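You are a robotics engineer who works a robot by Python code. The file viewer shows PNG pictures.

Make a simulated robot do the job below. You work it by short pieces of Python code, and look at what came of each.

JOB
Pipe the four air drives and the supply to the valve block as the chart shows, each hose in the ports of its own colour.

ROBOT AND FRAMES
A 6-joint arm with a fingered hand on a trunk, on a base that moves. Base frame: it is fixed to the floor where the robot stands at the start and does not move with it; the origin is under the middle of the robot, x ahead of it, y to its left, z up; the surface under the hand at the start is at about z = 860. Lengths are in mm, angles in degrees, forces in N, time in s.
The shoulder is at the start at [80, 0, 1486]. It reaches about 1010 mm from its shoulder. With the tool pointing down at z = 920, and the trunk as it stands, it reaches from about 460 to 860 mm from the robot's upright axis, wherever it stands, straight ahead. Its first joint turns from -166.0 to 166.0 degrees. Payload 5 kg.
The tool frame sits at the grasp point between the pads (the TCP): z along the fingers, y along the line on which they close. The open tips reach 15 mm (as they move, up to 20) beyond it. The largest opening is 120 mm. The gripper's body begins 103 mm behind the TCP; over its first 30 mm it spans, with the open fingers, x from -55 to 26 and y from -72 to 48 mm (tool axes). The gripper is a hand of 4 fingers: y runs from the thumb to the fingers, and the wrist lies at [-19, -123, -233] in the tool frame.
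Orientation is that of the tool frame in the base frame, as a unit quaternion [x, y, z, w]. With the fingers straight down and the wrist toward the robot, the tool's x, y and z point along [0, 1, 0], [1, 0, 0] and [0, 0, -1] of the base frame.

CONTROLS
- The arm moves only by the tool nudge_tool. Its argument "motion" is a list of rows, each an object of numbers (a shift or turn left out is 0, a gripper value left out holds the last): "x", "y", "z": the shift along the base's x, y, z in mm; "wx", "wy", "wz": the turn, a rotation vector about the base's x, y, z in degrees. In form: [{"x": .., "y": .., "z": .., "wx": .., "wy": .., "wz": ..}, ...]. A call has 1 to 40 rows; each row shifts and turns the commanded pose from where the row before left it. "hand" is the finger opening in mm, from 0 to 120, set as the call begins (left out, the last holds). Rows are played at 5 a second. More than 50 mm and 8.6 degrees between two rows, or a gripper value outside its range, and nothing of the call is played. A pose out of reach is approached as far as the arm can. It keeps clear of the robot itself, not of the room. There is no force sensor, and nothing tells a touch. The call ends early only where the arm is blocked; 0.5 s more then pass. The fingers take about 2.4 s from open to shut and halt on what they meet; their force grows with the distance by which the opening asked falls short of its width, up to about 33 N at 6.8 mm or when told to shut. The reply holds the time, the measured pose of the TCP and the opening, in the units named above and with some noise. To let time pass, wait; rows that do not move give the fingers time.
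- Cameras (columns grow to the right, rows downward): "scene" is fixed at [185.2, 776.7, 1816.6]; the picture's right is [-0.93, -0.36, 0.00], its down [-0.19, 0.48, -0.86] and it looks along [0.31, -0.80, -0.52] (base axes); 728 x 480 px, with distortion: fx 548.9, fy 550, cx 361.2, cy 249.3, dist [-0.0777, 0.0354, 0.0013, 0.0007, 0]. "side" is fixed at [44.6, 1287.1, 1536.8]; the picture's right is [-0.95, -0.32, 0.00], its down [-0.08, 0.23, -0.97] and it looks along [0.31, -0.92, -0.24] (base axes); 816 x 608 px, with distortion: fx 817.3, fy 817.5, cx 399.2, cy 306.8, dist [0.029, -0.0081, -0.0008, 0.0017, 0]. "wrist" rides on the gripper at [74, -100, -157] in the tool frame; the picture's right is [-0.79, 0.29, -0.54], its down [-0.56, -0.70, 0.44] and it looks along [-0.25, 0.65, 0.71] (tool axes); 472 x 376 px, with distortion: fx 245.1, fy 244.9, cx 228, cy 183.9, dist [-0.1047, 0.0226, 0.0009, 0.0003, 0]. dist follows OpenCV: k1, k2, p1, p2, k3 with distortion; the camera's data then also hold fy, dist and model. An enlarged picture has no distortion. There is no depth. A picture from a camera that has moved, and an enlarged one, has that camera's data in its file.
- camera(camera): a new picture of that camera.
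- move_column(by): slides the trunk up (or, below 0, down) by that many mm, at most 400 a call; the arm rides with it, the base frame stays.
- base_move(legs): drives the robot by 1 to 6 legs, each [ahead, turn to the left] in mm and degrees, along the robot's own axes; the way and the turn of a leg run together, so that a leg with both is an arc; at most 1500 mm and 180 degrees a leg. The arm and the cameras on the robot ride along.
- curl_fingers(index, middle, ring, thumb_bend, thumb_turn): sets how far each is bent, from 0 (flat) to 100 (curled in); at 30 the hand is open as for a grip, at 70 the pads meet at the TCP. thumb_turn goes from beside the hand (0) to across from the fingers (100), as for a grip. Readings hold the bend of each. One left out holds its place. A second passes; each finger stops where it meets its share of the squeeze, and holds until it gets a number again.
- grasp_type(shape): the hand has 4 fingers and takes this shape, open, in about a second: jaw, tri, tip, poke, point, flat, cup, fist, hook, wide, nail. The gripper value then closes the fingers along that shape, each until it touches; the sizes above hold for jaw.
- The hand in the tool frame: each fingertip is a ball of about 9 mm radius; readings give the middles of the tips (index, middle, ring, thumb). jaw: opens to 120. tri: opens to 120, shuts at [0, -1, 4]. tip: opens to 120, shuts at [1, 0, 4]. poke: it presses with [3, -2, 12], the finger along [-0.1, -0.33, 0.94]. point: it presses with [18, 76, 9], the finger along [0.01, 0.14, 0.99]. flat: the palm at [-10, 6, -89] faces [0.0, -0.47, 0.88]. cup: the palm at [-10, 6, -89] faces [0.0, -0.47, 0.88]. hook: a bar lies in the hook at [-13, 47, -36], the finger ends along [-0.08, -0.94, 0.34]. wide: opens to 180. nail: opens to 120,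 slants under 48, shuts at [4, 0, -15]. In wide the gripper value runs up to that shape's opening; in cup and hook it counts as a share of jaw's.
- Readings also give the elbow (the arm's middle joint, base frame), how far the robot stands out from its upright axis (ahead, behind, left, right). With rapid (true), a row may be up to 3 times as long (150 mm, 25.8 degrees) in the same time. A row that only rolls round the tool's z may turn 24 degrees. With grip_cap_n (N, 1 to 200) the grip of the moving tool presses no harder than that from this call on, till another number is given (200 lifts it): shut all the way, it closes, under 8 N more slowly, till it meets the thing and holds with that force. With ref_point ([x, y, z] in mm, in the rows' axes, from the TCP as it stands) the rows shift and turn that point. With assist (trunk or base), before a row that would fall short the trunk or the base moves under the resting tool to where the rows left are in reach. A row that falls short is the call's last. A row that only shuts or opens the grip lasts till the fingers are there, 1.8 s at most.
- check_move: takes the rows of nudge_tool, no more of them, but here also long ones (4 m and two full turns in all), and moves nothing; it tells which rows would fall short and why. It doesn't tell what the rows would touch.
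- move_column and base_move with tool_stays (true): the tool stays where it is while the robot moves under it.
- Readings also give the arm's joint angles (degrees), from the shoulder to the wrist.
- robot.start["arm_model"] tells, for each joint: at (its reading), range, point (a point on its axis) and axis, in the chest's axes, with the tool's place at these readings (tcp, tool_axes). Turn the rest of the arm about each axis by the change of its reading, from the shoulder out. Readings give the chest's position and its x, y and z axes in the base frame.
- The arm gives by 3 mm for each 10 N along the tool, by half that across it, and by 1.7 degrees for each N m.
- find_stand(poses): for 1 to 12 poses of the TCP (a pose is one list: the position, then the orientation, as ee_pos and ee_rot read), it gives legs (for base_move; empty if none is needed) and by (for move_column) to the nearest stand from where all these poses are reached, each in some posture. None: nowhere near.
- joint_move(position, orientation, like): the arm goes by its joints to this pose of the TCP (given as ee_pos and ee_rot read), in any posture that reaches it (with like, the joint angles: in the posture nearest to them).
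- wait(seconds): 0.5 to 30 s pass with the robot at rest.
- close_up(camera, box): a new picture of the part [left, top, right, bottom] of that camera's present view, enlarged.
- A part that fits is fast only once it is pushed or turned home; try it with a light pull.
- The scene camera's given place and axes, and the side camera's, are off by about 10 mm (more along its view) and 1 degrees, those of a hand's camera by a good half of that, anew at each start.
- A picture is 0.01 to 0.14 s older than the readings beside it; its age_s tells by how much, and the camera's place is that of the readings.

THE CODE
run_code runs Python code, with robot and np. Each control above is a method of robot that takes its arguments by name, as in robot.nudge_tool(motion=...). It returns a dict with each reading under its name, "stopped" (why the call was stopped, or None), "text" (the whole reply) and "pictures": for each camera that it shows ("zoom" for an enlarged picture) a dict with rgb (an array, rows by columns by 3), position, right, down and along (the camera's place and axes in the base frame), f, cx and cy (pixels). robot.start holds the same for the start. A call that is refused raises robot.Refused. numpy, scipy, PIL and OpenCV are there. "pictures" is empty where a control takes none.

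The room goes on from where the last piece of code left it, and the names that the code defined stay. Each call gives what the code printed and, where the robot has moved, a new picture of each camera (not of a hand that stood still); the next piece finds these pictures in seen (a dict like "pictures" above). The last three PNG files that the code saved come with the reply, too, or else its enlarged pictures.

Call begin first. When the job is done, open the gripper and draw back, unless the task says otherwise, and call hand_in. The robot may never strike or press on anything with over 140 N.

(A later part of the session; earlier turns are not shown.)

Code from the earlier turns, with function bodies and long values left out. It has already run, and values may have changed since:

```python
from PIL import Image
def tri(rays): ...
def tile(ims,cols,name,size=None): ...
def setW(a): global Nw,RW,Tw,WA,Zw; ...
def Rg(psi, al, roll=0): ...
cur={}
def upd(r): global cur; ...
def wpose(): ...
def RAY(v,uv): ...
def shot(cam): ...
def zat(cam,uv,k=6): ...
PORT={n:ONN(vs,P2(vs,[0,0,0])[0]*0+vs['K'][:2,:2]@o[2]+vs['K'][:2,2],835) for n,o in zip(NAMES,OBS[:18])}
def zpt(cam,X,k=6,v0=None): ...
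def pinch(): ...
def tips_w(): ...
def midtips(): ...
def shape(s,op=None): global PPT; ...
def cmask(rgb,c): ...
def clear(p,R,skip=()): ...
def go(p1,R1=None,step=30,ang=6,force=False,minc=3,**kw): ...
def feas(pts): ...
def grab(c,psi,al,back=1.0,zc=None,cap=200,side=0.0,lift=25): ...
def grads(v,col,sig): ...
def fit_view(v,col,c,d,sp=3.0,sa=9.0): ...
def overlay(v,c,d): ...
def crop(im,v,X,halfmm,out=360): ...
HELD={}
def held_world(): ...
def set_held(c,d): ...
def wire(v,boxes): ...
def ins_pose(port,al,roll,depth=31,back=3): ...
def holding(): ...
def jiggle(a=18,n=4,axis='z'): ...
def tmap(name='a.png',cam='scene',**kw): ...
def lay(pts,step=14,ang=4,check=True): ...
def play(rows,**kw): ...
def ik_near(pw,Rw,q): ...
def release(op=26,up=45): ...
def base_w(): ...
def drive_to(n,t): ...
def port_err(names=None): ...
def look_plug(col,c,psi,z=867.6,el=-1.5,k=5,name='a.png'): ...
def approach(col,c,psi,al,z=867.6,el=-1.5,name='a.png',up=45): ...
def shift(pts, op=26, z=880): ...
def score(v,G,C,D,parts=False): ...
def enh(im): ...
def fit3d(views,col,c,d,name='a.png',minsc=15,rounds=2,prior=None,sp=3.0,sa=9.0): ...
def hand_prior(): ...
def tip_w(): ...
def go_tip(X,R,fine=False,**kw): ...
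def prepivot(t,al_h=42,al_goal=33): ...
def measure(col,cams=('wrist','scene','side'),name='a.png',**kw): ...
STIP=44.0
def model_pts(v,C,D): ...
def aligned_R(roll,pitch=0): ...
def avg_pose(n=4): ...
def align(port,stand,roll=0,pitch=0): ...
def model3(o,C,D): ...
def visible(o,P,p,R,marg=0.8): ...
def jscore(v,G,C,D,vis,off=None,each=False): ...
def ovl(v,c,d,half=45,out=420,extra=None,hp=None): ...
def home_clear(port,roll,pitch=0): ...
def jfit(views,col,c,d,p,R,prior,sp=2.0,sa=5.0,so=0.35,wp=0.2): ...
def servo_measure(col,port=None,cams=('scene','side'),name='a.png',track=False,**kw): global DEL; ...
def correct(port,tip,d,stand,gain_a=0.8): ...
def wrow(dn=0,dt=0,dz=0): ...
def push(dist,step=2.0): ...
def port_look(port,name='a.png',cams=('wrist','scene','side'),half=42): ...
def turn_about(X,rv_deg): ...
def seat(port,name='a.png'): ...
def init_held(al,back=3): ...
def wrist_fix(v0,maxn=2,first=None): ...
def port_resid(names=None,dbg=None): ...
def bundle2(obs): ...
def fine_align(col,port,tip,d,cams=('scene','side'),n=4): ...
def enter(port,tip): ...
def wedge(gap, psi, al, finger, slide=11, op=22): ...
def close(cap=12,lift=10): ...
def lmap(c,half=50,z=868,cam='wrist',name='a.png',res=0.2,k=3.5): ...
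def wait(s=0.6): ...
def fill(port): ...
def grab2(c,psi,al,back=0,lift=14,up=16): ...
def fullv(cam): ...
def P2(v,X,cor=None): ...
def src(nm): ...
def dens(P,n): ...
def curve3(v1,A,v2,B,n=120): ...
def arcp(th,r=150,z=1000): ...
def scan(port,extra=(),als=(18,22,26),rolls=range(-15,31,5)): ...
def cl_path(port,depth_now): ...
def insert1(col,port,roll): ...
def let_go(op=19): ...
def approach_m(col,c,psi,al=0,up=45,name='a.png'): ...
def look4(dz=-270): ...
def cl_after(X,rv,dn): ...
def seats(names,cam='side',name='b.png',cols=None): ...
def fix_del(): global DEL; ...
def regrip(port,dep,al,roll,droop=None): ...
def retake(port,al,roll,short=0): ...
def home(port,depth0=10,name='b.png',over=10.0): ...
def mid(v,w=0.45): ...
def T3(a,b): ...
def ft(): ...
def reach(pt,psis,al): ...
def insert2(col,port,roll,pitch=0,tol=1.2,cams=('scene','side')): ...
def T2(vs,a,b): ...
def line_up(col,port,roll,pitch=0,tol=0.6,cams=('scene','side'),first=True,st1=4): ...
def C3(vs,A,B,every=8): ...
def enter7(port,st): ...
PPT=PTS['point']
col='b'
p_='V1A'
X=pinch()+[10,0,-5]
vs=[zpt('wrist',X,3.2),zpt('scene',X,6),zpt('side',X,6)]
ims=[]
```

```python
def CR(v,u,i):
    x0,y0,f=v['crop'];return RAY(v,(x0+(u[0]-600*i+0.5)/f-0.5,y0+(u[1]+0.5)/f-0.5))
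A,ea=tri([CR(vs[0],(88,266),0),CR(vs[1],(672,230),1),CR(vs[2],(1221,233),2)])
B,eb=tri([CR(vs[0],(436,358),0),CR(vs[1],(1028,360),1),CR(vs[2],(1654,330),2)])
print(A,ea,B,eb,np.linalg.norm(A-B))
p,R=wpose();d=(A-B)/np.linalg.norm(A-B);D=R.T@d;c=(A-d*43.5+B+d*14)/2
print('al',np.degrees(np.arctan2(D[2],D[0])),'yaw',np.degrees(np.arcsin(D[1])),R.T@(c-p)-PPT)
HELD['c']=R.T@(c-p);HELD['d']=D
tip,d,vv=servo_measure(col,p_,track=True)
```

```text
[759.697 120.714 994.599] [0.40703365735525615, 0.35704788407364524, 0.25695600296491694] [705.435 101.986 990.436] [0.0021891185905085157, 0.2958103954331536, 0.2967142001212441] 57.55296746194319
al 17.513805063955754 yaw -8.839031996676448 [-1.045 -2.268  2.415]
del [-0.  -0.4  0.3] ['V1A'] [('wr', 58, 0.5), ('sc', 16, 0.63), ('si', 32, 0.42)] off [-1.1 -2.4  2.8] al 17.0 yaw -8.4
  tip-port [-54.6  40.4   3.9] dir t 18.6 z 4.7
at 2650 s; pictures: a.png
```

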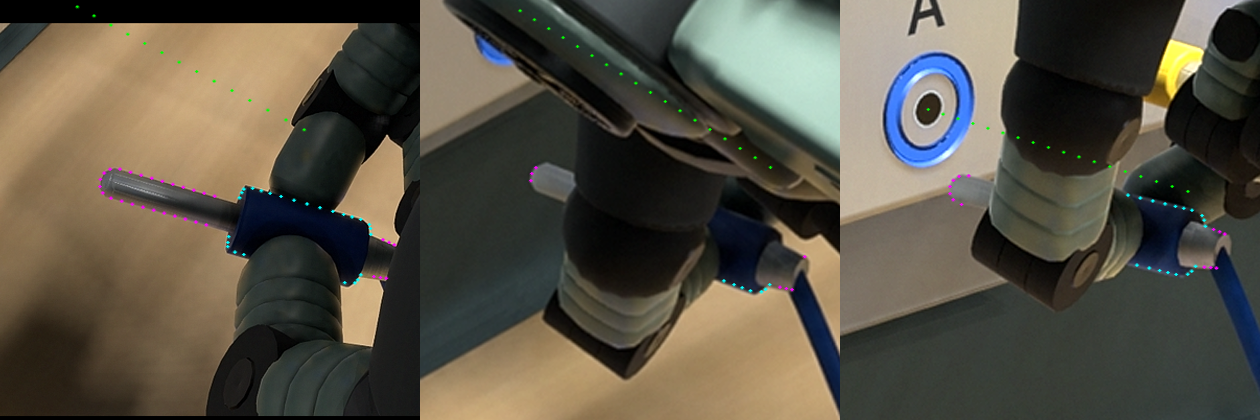

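```python
def roll_tab(port,rolls,pitch=0,deps=(0,12,33)):
    for roll in rolls:
        R=aligned_R(roll,pitch)
        print(roll,[clear(PORT[port]+[dd,0,0]-R@(HELD['c']+HELD['d']*STIP),R) for dd in deps])
roll_tab(p_,(-44,-40,-36,-32,-20,-10,-4,0,3,6))
print(cur['chest'] if 'chest' in cur else [k for k in cur])
```

```text
-44 [(27.3, 'cam-1-1-1', 'panel'), (15.3, 'cam-1-1-1', 'panel'), (-5.7, 'cam-1-1-1', 'panel')]
-40 [(27.3, 'cam-1-1-1', 'panel'), (15.3, 'cam-1-1-1', 'panel'), (-5.7, 'cam-1-1-1', 'panel')]
-36 [(27.3, 'cam-1-1-1', 'panel'), (15.3, 'cam-1-1-1', 'panel'), (-5.7, 'cam-1-1-1', 'panel')]
-32 [(17.1, 'cam1-1-1', 'tilt'), (15.3, 'cam-1-1-1', 'panel'), (-5.7, 'cam-1-1-1', 'panel')]
-20 [(-7.0, 'cam-1-1-1', 'tilt'), (-7.0, 'cam-1-1-1', 'tilt'), (-7.0, 'cam-1-1-1', 'tilt')]
-10 [(-7.0, 'cam-1-1-1', 'tilt'), (-7.0, 'cam-1-1-1', 'tilt'), (-9.0, 'stalk1', 'tilt')]
-4 [(-7.0, 'cam-11-1', 'tilt'), (-7.0, 'cam-11-1', 'tilt'), (-7.0, 'cam-11-1', 'tilt')]
0 [(-0.9, 'cam-11-1', 'tilt'), (-0.9, 'cam-11-1', 'tilt'), (-5.7, 'cam-1-1-1', 'panel')]
3 [(7.5, 'cam1-11', 'grip'), (5.2, 'cam1-11', 'grip'), (-5.7, 'cam-1-1-1', 'panel')]
6 [(-1.1, 'cam-1-11', 'grip'), (-4.0, 'cam1-11', 'grip'), (-5.7, 'cam-1-1-1', 'panel')]
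['stopped', 't', 'ee_pos', 'ee_rot', 'opening', 'shape', 'bend', 'fingertips', 'joint angles', 'elbow', 'trunk travel left (down, up)', 'robot x, y, heading', 'stands out', 'chest position', 'chest axes', "joints allow a turn about the tool's z of", 'taken', 'out of reach, approached as far as the arm can', 'stopped in leg 2']
at 2650 s; pictures: none, as the robot has not moved
```

```python
upd(robot.move_column(by=-90,tool_stays=True))
R=aligned_R(-38,0)
feas([(PORT[p_]+[dd,0,0]-R@(HELD['c']+HELD['d']*STIP)+R@PPT,R) for dd in (-60,-40,0,14)]+[(PORT[p_]+[-14,0,3],Rg(0,30,-38))])
go_tip(PORT[p_]+[-70,25,0],R,step=6,ang=3)
go_tip(PORT[p_]+[-30,0,0],R,step=6,fine=True);wait(0.6)
tip,d,vv=servo_measure(col,p_,track=True);print(cur['opening'])
```

```text
[711.  80. 995.] margin 20 jump 7 [-15.  29.   0.  58. -77. -95. 113.] (58.9, 'cam-1-1-1', 'tilt')
[731.  80. 995.] margin 21 jump 7 [-15.  33.   0.  52. -77. -94. 115.] (49.8, 'cam-1-1-1', 'tilt')
[771.  80. 995.] margin 22 jump 11 [-14.  44.   0.  32. -77. -91. 124.] (27.3, 'cam-1-1-1', 'panel')
[785.  80. 995.] margin -99 jump 999 [-14.  44.   0.  32. -77. -91. 124.] (13.3, 'cam-1-1-1', 'panel')
[801.  80. 994.] margin 29 jump 8 [-12.  34.   0.  47. -82. -76. 120.] (17.7, 'iPIP', 'valve')
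del [ 0.  -0.3  0.8] ['V1A'] [('wr', 58, 0.44), ('sc', 39, 0.21), ('si', 24, 0.14)] off [-0.7 -2.4  2.6] al 15.5 yaw -7.1
  tip-port [-28.8   1.7   3.6] dir t 0.1 z 2.0
7.1
at 2660 s; pictures: scene, wrist, side, a.png
```

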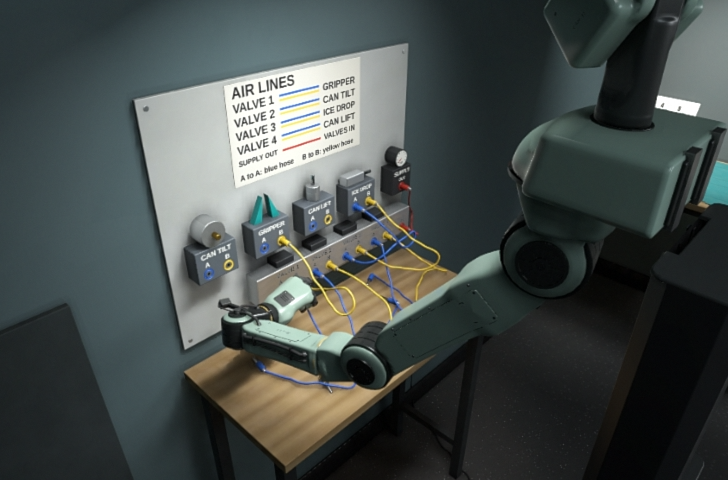

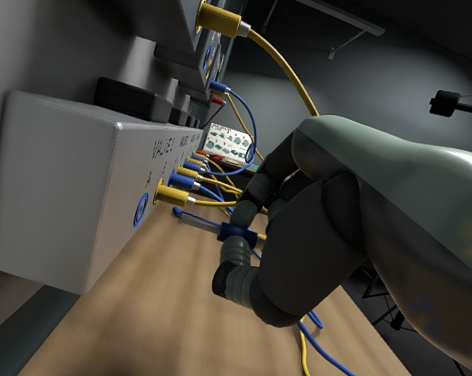

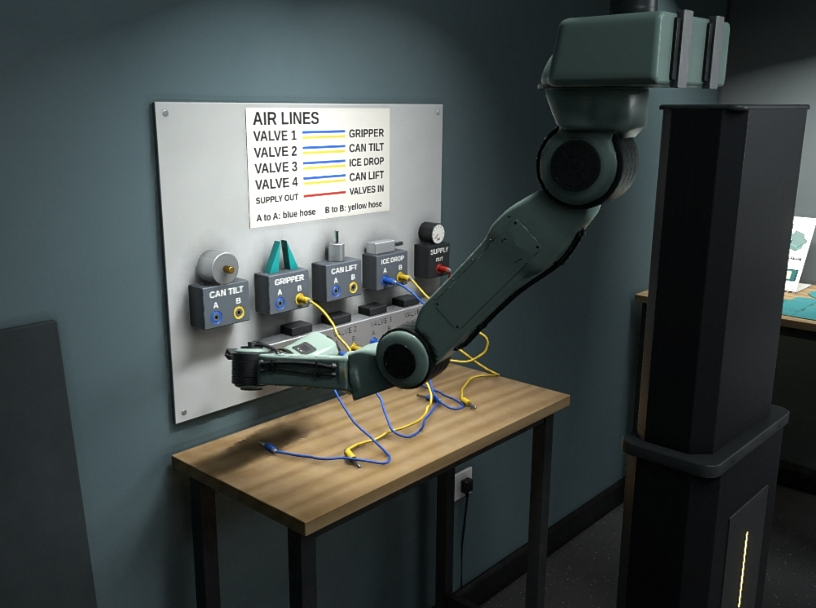

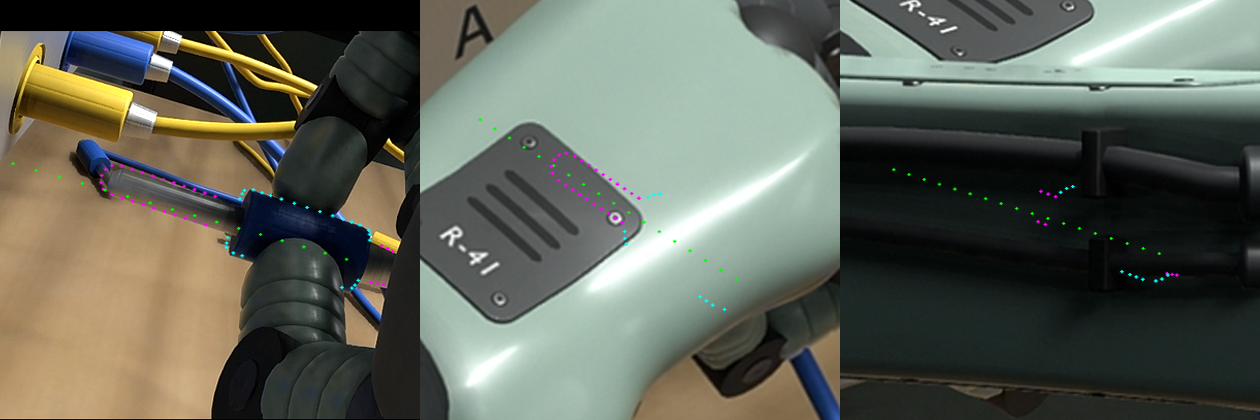

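```python
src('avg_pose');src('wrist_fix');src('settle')
a_,y_=np.radians(17.2),np.radians(-8.6)
H0=dict(c=PPT+np.array([-1.1,-2.35,2.7]),d=np.array([np.cos(y_)*np.cos(a_),np.sin(y_),np.cos(y_)*np.sin(a_)]));HELD.update(H0)
upd(robot.base_move(legs=[[50,0]],tool_stays=True));print(base_w())
R=aligned_R(-38,0)
feas([(PORT[p_]+[dd,0,0]-R@(HELD['c']+HELD['d']*STIP)+R@PPT,R) for dd in (-14,0,16)])
DEL=np.zeros(3)
go_tip(PORT[p_]+[-9,0,0],R,step=5,fine=True);wait(0.6)
def wview(port,name='a.png'):
    global DEL
    v0=shot('wrist');p,R=wpose();dl,used=wrist_fix(v0)
    if used: DEL=dl
    c=p+DEL+R@HELD['c'];d=R@HELD['d']
    vw=zat('wrist',P2(v0,c-DEL+d*25)[0],3.6);vw['o'],vw['M']=v0['o']+RW@DEL,v0['M']
    ex=np.array([PORT[port]+[-k,0,0] for k in range(0,86,5)])
    Image.fromarray(ovl(vw,c,d,half=48,out=900,extra=ex,hp=(p+DEL,R))).save(name)
    print('del',DEL.round(1),used,'tip-port',(c+d*STIP-PORT[port]).round(1),'raw',(c-DEL+d*STIP-PORT[port]).round(1))
wview(p_)
```

```text
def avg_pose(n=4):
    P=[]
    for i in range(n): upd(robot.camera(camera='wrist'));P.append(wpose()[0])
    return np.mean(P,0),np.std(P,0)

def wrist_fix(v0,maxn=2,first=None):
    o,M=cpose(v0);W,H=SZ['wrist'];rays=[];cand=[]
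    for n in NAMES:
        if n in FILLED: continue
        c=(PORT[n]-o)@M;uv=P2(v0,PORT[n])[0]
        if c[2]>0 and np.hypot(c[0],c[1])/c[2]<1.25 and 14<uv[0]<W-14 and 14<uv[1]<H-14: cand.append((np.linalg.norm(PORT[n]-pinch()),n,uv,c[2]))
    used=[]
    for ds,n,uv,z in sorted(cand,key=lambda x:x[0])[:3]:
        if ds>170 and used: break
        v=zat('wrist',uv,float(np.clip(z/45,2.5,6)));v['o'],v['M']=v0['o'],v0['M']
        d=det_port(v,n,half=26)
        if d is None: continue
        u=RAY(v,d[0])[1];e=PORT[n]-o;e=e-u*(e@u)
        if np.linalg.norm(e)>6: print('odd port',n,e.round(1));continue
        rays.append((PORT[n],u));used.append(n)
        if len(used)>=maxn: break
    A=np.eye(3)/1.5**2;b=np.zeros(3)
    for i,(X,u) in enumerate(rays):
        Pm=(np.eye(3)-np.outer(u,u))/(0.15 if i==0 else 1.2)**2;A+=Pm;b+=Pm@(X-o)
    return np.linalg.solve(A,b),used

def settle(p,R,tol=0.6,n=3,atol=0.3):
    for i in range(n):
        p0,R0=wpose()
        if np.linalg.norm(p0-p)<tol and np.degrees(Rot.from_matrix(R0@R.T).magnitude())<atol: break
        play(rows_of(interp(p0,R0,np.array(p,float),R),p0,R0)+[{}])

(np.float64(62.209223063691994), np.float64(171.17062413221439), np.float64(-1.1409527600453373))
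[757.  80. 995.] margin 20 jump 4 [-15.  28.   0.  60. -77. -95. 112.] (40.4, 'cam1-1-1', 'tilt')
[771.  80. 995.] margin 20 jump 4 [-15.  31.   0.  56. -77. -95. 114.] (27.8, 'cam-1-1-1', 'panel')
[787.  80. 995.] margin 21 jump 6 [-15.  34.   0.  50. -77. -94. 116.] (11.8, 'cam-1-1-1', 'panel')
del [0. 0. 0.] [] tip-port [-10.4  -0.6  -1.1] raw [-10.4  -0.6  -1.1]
at 2665 s; pictures: scene, wrist, side, a.png
```

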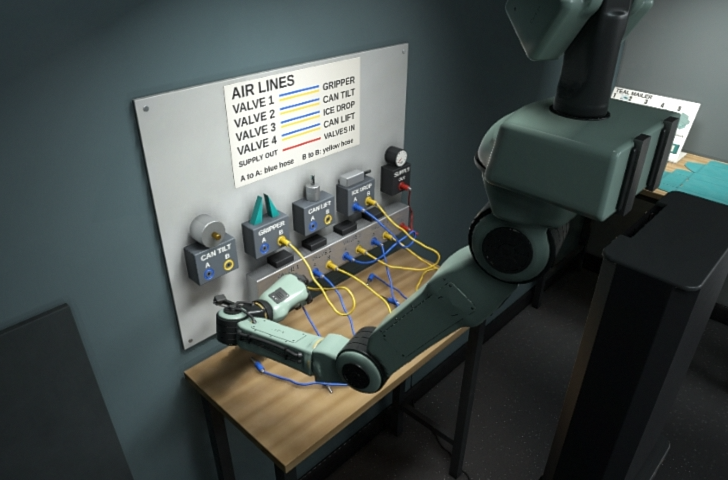

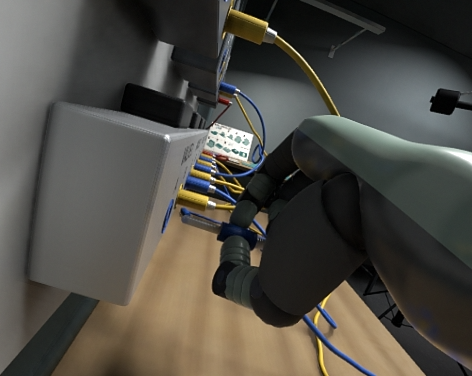

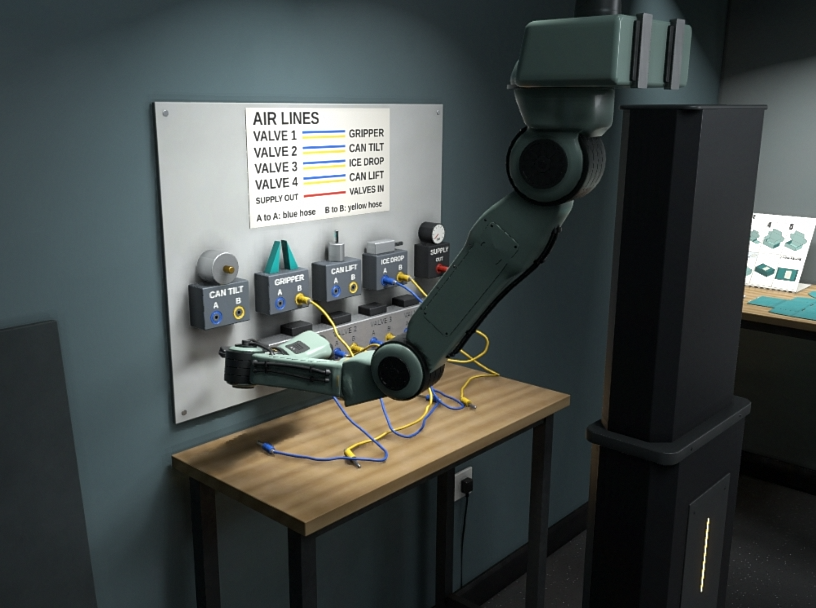

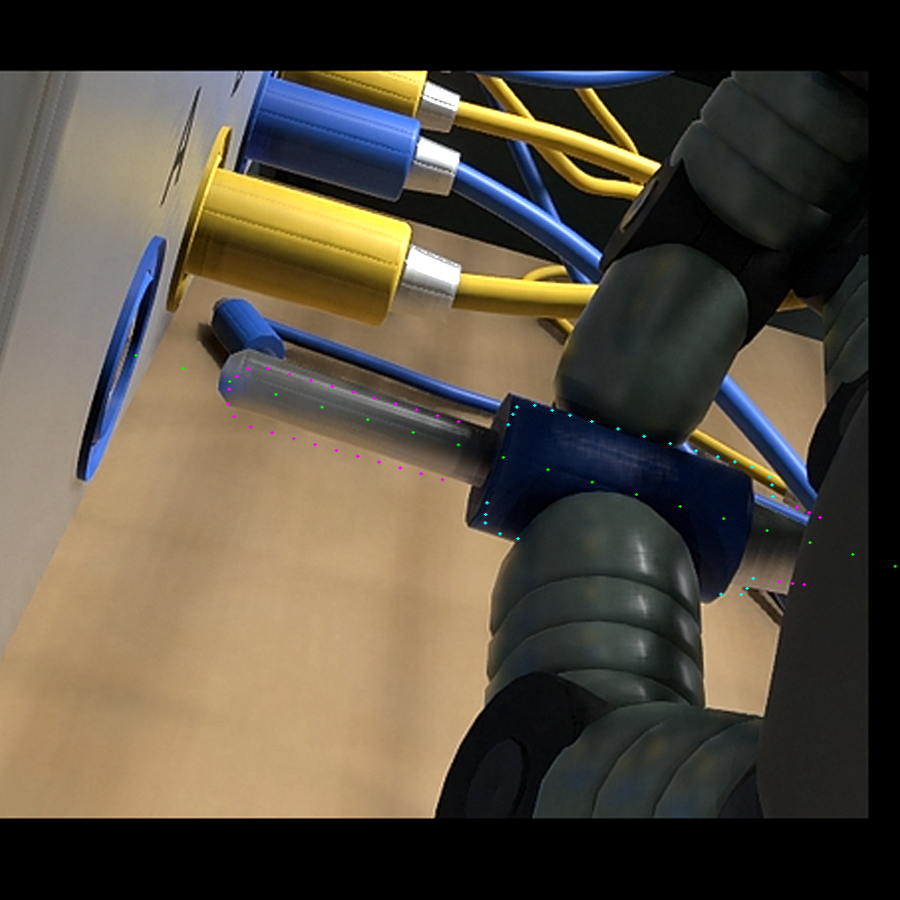

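```python
print(cur['fingertips'],cur['opening'])
for i in range(3):
    HELD.update(H0)
    tip,d,vv=servo_measure(col,p_,cams=(),sp=1.8,sa=3.5,name=None)
wview(p_)
```

```text
[[5.6, 11.2, -15.0], [-11.3, -1.7, -69.8], [-32.5, -4.5, -77.7], [2.6, -15.6, -17.0]] 7.1
del [0. 0. 0.] [] [('wr', 58, 0.49)] off [-0.1 -1.9  5.2] al 18.7 yaw -4.7
  tip-port [-8.9 -5.5 -1.4] dir t -4.0 z 1.2
del [0. 0. 0.] [] [('wr', 58, 0.49)] off [-0.1 -1.9  5.3] al 18.8 yaw -4.7
  tip-port [-8.9 -5.6 -1.4] dir t -4.2 z 1.1
del [0. 0. 0.] [] [('wr', 58, 0.49)] off [-0.1 -1.9  5.2] al 18.8 yaw -4.7
  tip-port [-8.9 -5.5 -1.4] dir t -4.1 z 1.1
del [0. 0. 0.] [] tip-port [-8.9 -5.5 -1.4] raw [-8.9 -5.5 -1.4]
at 2665 s; pictures: a.png
```

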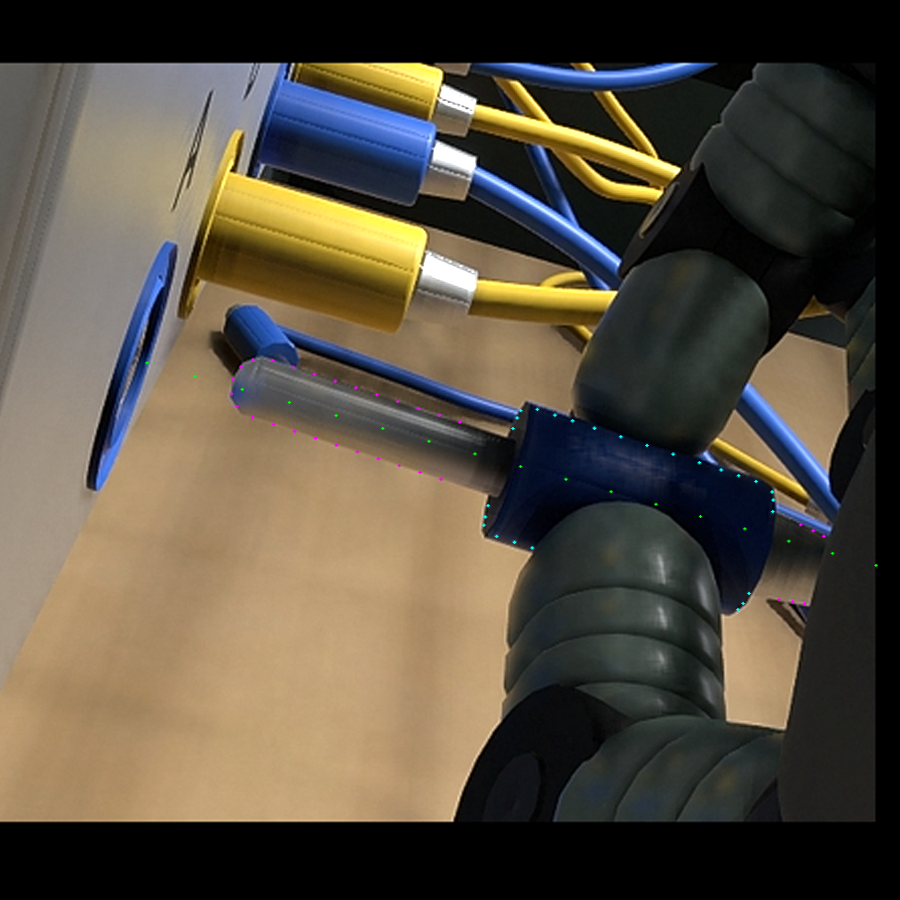

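```python
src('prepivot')
push(-55,step=6)
go_tip(PORT[p_]+[-55,40,0],Rg(12,26,0),step=6,ang=3);wait(0.8)
def look3(X=None,name='a.png'):
    X=pinch()+[10,0,-5] if X is None else X
    vs=[zpt('wrist',X,3.2),zpt('scene',X,6),zpt('side',X,6)];ims=[]
    for v in vs:
        u=P2(v,X)[0];f=3 if v is not vs[0] else 1.5;w=int(600/f/2)
        x0,y0=int(u[0])-w,int(u[1])-w;ims.append(np.asarray(Image.fromarray(enh(v['rgb'])).crop((x0,y0,x0+2*w,y0+2*w)).resize((600,600),Image.BICUBIC)));v['crop']=(x0,y0,f)
    tile(ims,3,name,600);return vs
HELD.update(H0)
tip,d,vv=servo_measure(col,p_,sp=1.5,sa=2.5,name='b.png')
vs=look3()
```

```text
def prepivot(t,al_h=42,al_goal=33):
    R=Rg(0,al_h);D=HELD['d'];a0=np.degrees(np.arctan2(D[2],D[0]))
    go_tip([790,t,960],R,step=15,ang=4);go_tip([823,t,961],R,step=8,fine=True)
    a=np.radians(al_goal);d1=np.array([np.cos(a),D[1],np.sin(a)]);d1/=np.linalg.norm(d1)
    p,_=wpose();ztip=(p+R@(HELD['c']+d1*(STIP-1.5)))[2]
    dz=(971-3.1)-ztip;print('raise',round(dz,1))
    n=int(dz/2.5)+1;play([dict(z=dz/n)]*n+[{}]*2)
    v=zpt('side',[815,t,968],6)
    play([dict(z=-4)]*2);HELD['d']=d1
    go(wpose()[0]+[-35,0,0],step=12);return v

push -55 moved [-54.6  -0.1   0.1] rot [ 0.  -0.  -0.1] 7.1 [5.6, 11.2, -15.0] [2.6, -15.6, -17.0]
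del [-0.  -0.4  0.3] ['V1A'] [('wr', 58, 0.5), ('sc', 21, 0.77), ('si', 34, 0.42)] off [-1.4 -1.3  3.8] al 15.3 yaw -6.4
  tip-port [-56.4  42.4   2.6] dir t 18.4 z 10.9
at 2672 s; pictures: scene, wrist, side, b.png, a.png
```

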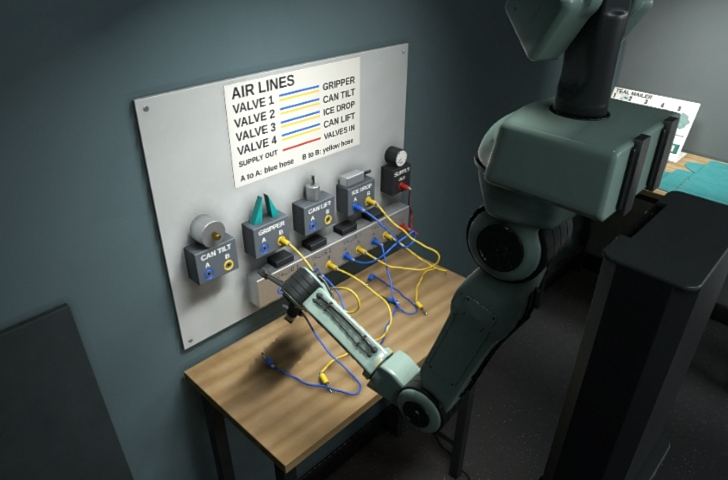

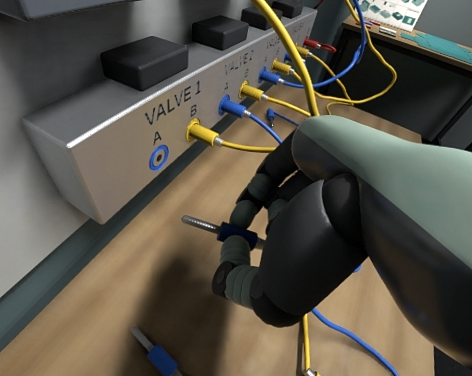

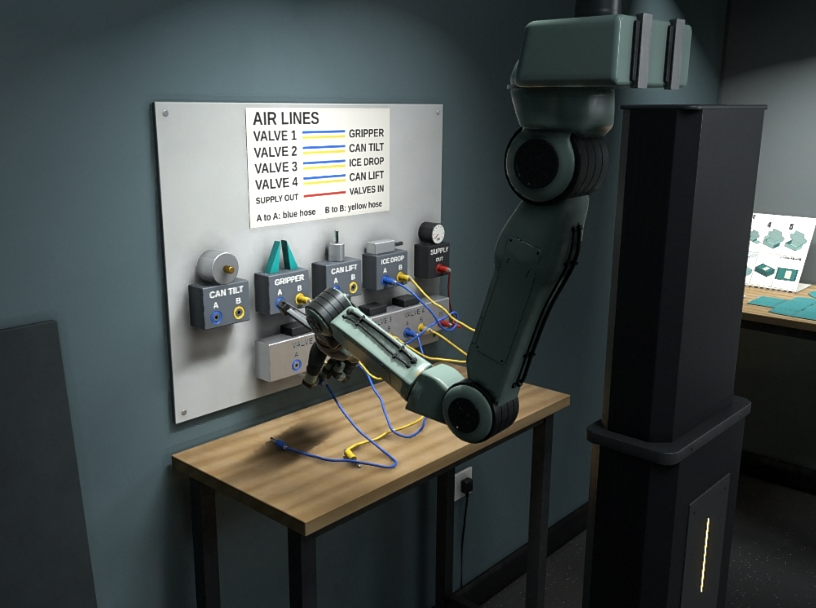

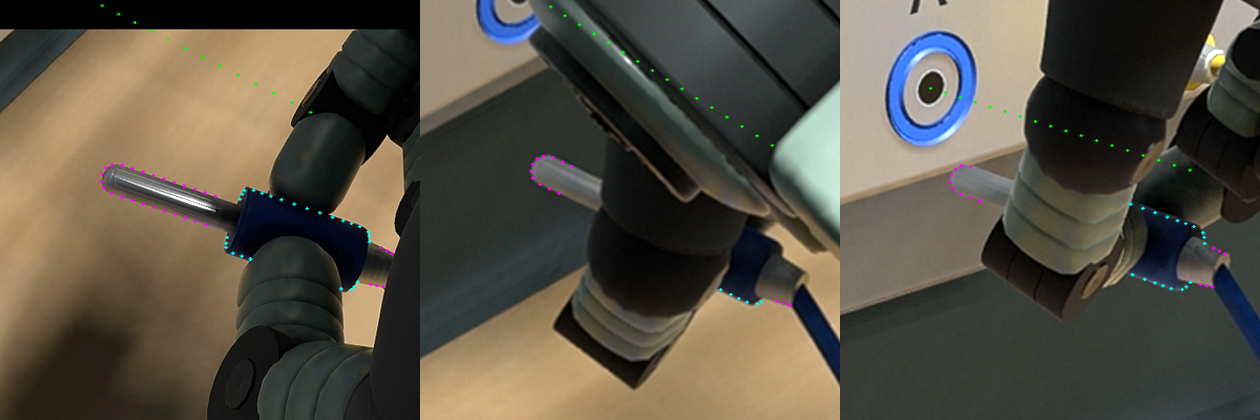

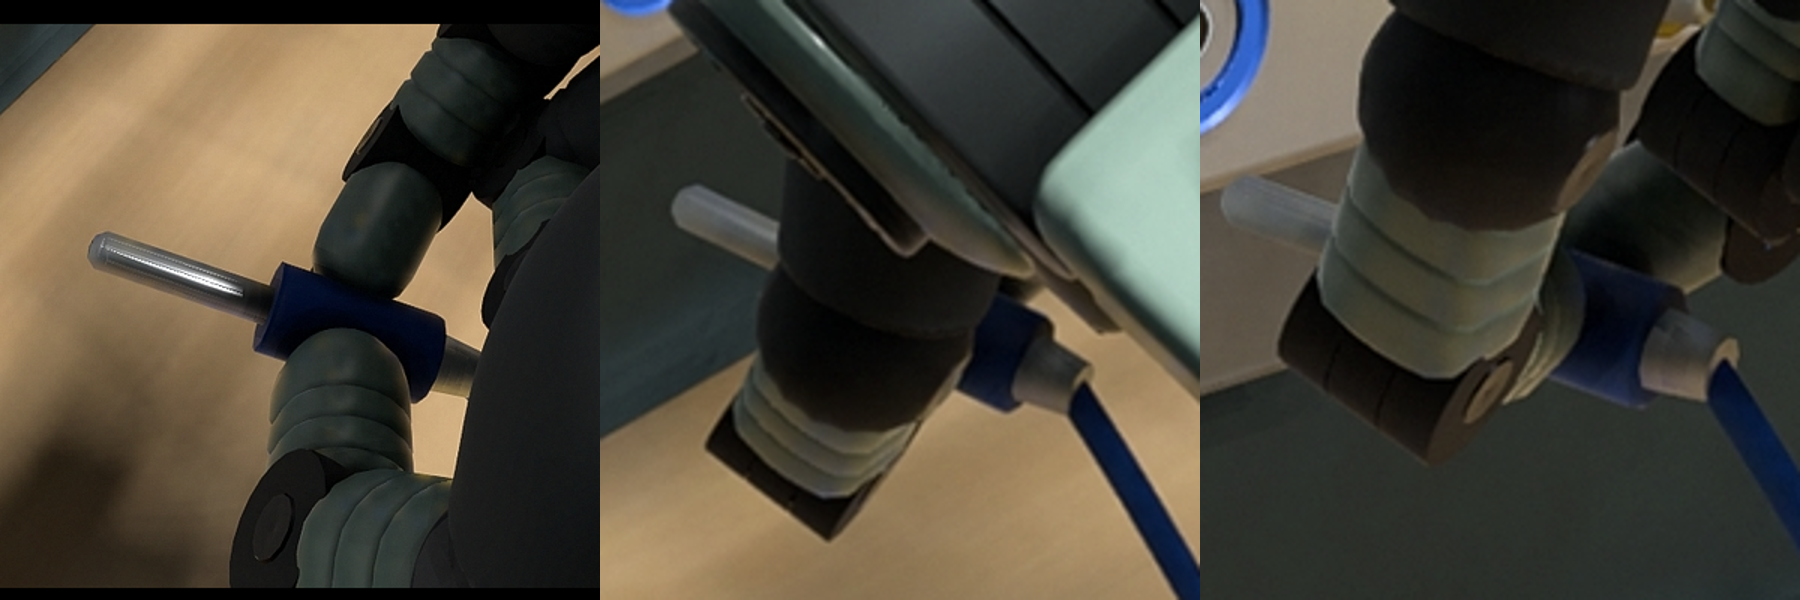

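```python
R=Rg(0,42)
for X in ([790,132,960],[823,132,961],[823,132,975]): print(clear(np.array(X)-R@(HELD['c']+HELD['d']*STIP),R))
v=prepivot(132,42,33);print(cur['opening'])
go_tip(PORT[p_]+[-55,40,0],Rg(12,32,0),step=6,ang=3);wait(0.8)
D=HELD['d'];a=np.radians(29);HELD['d']=np.array([np.cos(a),D[1],np.sin(a)]);HELD['d']/=np.linalg.norm(HELD['d'])
tip,d,vv=servo_measure(col,p_,sp=1.5,sa=3,name='b.png');print(cur['opening'])
vs=look3()
```

```text
(52.9, 'iPIP', 'plugV1B')
(32.0, 'iPIP', 'plugV1B')
(30.3, 'iPIP', 'plugV1B')
raise 20.2
4.8
del [0.3 0.1 0.1] ['V1A'] [('wr', 58, 0.57), ('sc', 12, 1.04), ('si', 33, 0.48)] off [-2.8 -0.7  3.9] al 30.8 yaw -4.4
  tip-port [-54.5  38.3   0.7] dir t 16.3 z 1.2
4.8
at 2685 s; pictures: scene, wrist, side, b.png, a.png
```

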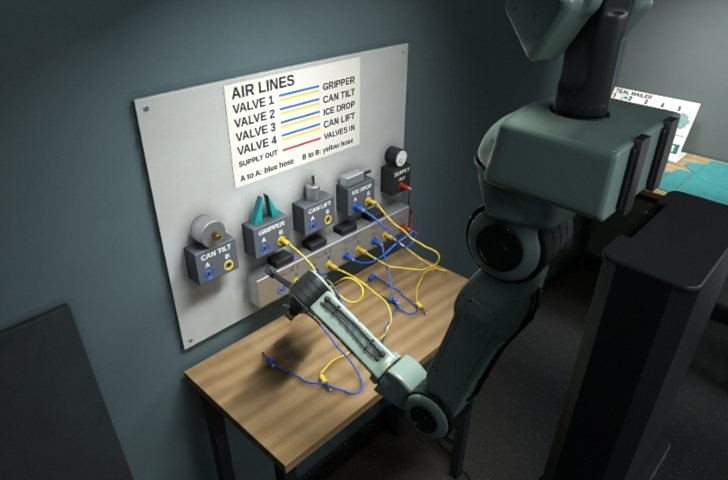

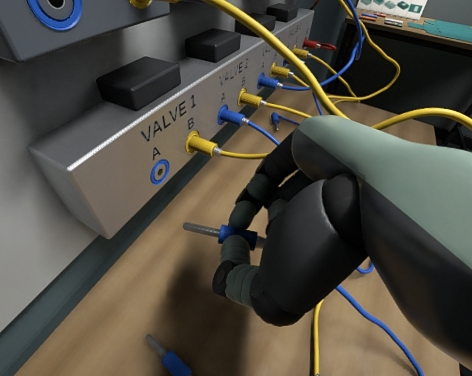

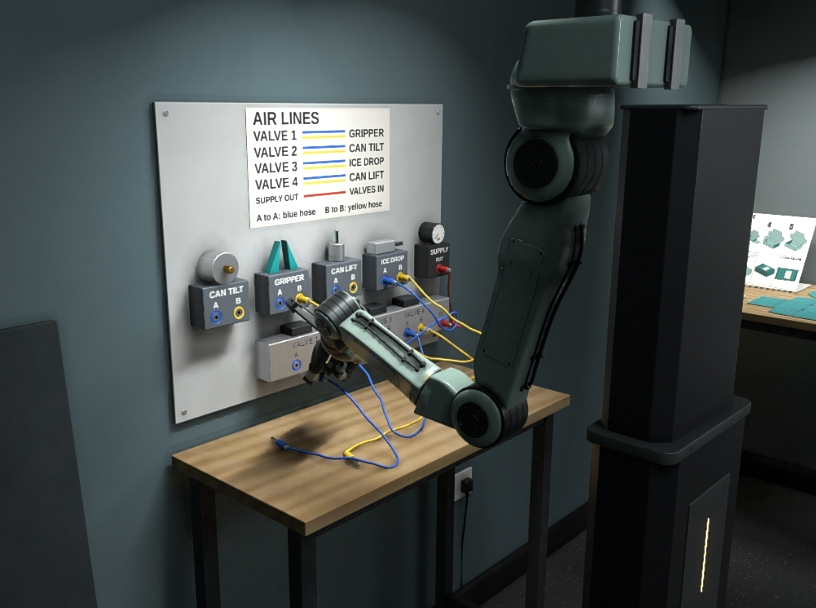

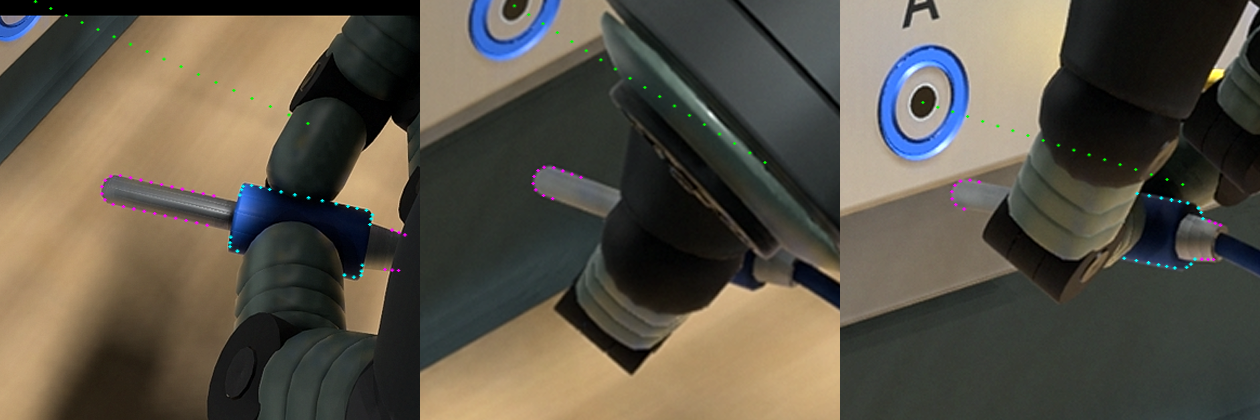

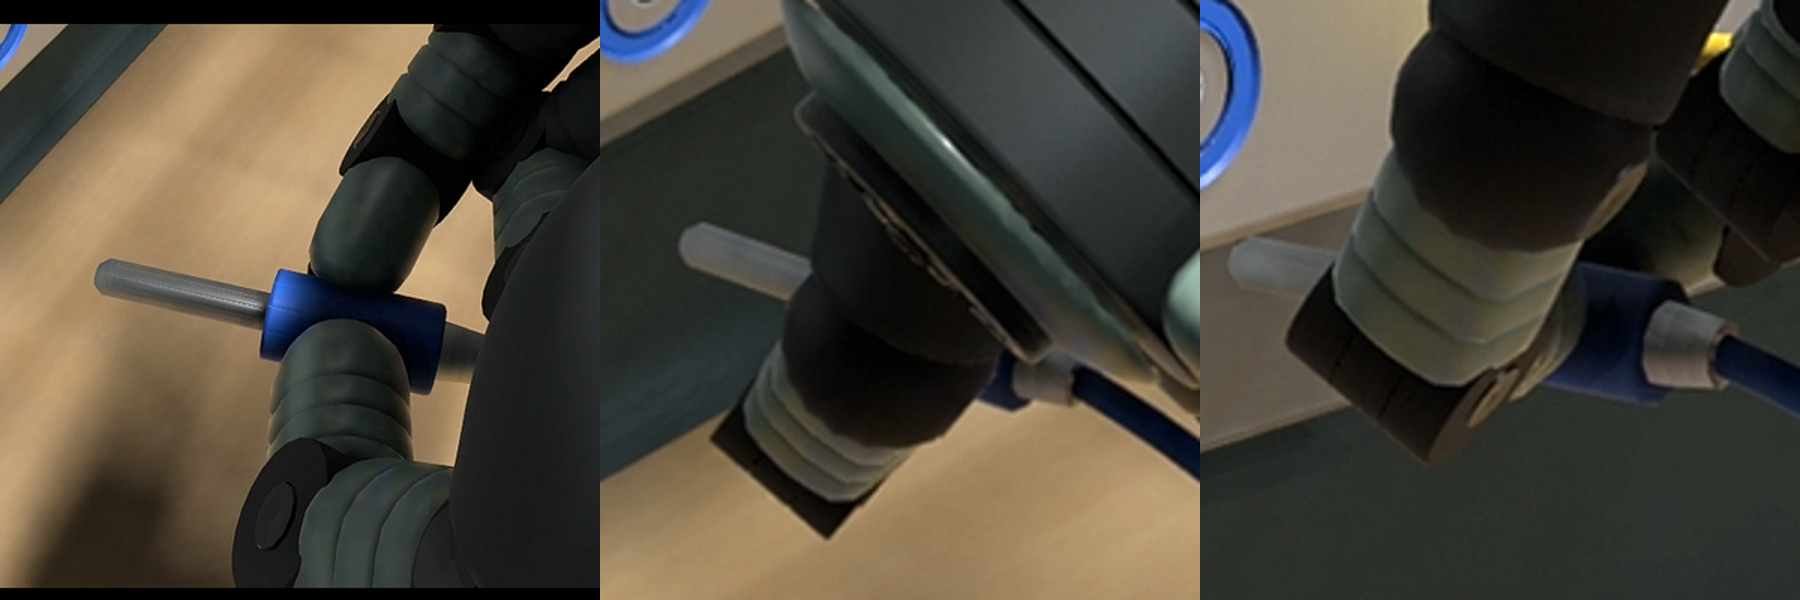

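```python
roll_tab(p_,(-10,-4,0,3))
upd(robot.move_column(by=70,tool_stays=True))
R=aligned_R(-1,0)
go_tip(PORT[p_]+[-40,10,0],R,step=6,ang=3)
ok,st=line_up(col,p_,-1,0)
```

```text
-10 [(31.4, 'cam-1-11', 'tilt'), (19.4, 'cam-1-11', 'tilt'), (-1.6, 'cam-1-11', 'tilt')]
-4 [(31.6, 'iPIP', 'plugV1B'), (20.7, 'cam-1-11', 'tilt'), (-0.1, 'cam-1-1-1', 'tilt')]
0 [(28.7, 'iPIP', 'plugV1B'), (21.8, 'iPIP', 'plugV1B'), (3.1, 'cam-11-1', 'tilt')]
3 [(26.6, 'iPIP', 'plugV1B'), (19.2, 'iPIP', 'plugV1B'), (5.6, 'cam-11-1', 'tilt')]
del [-0.1  0.9 -0.3] ['V1A', 'gripA'] [('wr', 58, 0.59), ('sc', 0, 0.0), ('si', 30, 0.31)] off [-2.4 -1.2  4. ] al 30.7 yaw -3.8
  tip-port [-14.1   1.1   0.1] dir t -0.4 z -0.2
del [-0.   0.3  0.5] ['V1A', 'gripA'] [('wr', 58, 0.6), ('sc', 0, 0.0), ('si', 28, 0.32)] off [-2.6 -2.3  4.5] al 30.8 yaw -3.8
  tip-port [-6.3  0.4 -0.5] dir t -0.4 z -0.4
del [0.3 0.1 0.5] ['gripA'] [('wr', 57, 0.53), ('sc', 0, 0.0), ('si', 27, 0.35)] off [-2.1 -2.7  5.3] al 30.5 yaw -3.4
  tip-port [-2.4 -0.1  1. ] dir t -0.8 z -0.1
del [0.7 1.2 0.5] ['V1A', 'gripA'] [('wr', 58, 0.57), ('sc', 0, 0.0), ('si', 29, 0.31)] off [-3.  -0.9  4.4] al 31.0 yaw -2.9
  tip-port [-5.4 -0.1 -0.4] dir t -1.4 z -0.6
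True 4.2 [(10, (22.8, 'cam-1-1-1', 'tilt')), (20, (13.1, 'cam-1-1-1', 'tilt')), (30, (3.9, 'cam-1-1-1', 'tilt')), (33, (1.5, 'cam-1-1-1', 'tilt'))]
at 2696 s; pictures: scene, wrist, side, a.png
```

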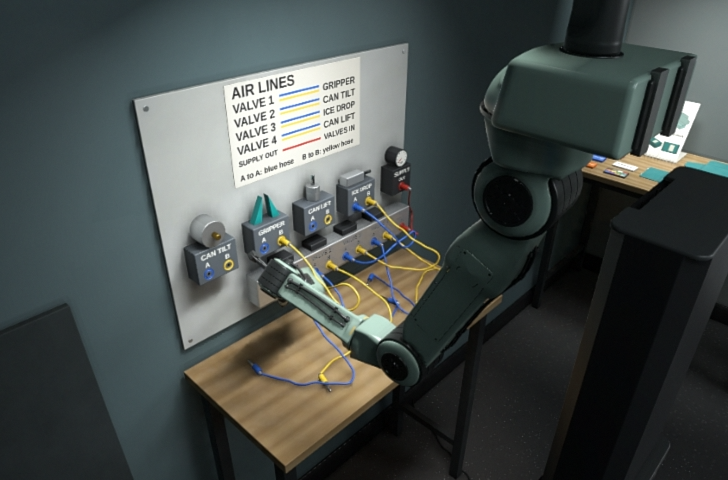

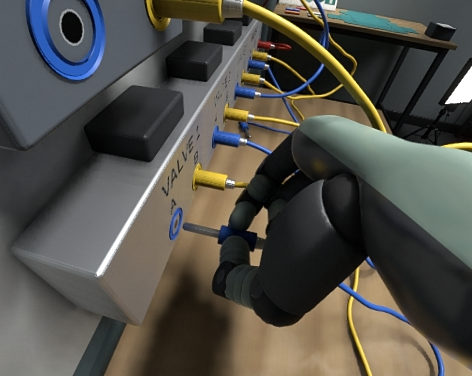

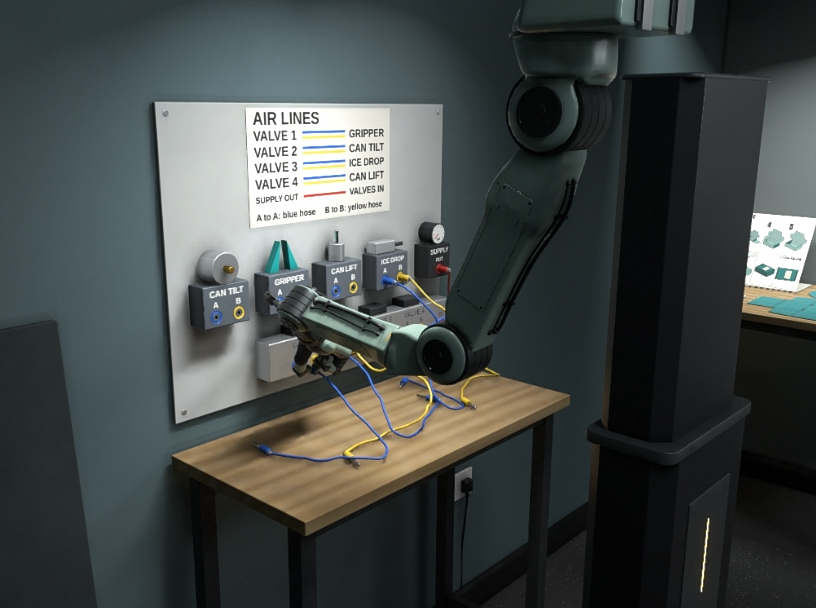

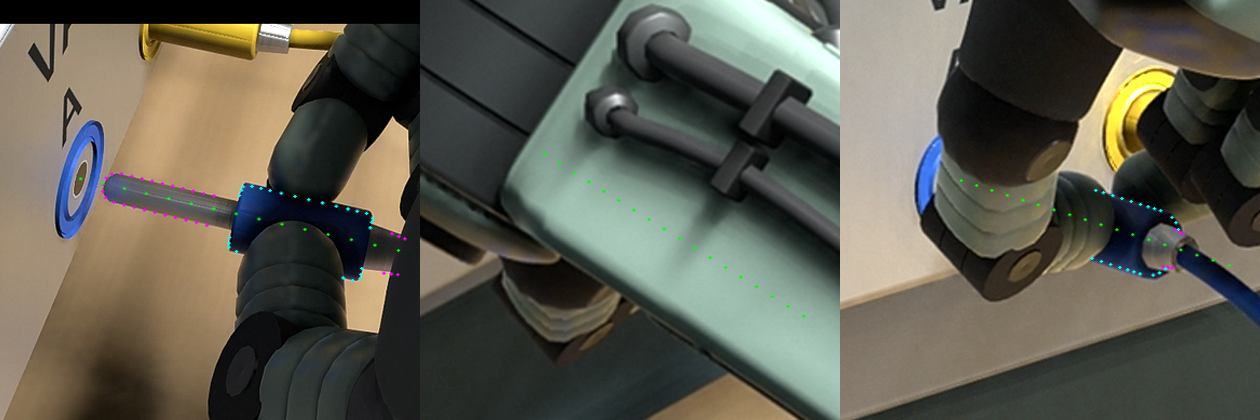

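```python
dep=enter7(p_,st)
if dep>5.3:
    dep+=push(5)[0];dep+=push(4)[0];print(dep,clear(*wpose()));port_look(p_,'b.png')
```

```text
push 12.44946430852724 moved [11.4 -0.1 -0.4] rot [0. 0. 0.] 4.2 [4.6, 9.4, -14.1] [3.7, -15.5, -16.6]
depth 5.96270228044898
push 5 moved [6.1 0.6 0.4] rot [-0.1 -0.3  0.5] 1.9 [4.8, 9.4, -12.5] [0.5, -14.5, -15.6]
push 4 moved [ 1.2 -1.4  0.9] rot [ 0.1  0.1 -0.1] 1.7 [4.8, 9.4, -12.5] [0.5, -14.5, -15.6]
13.21946137651571 (22.3, 'cam-1-1-1', 'tilt')
at 2701 s; pictures: scene, wrist, side, a.png, b.png
```

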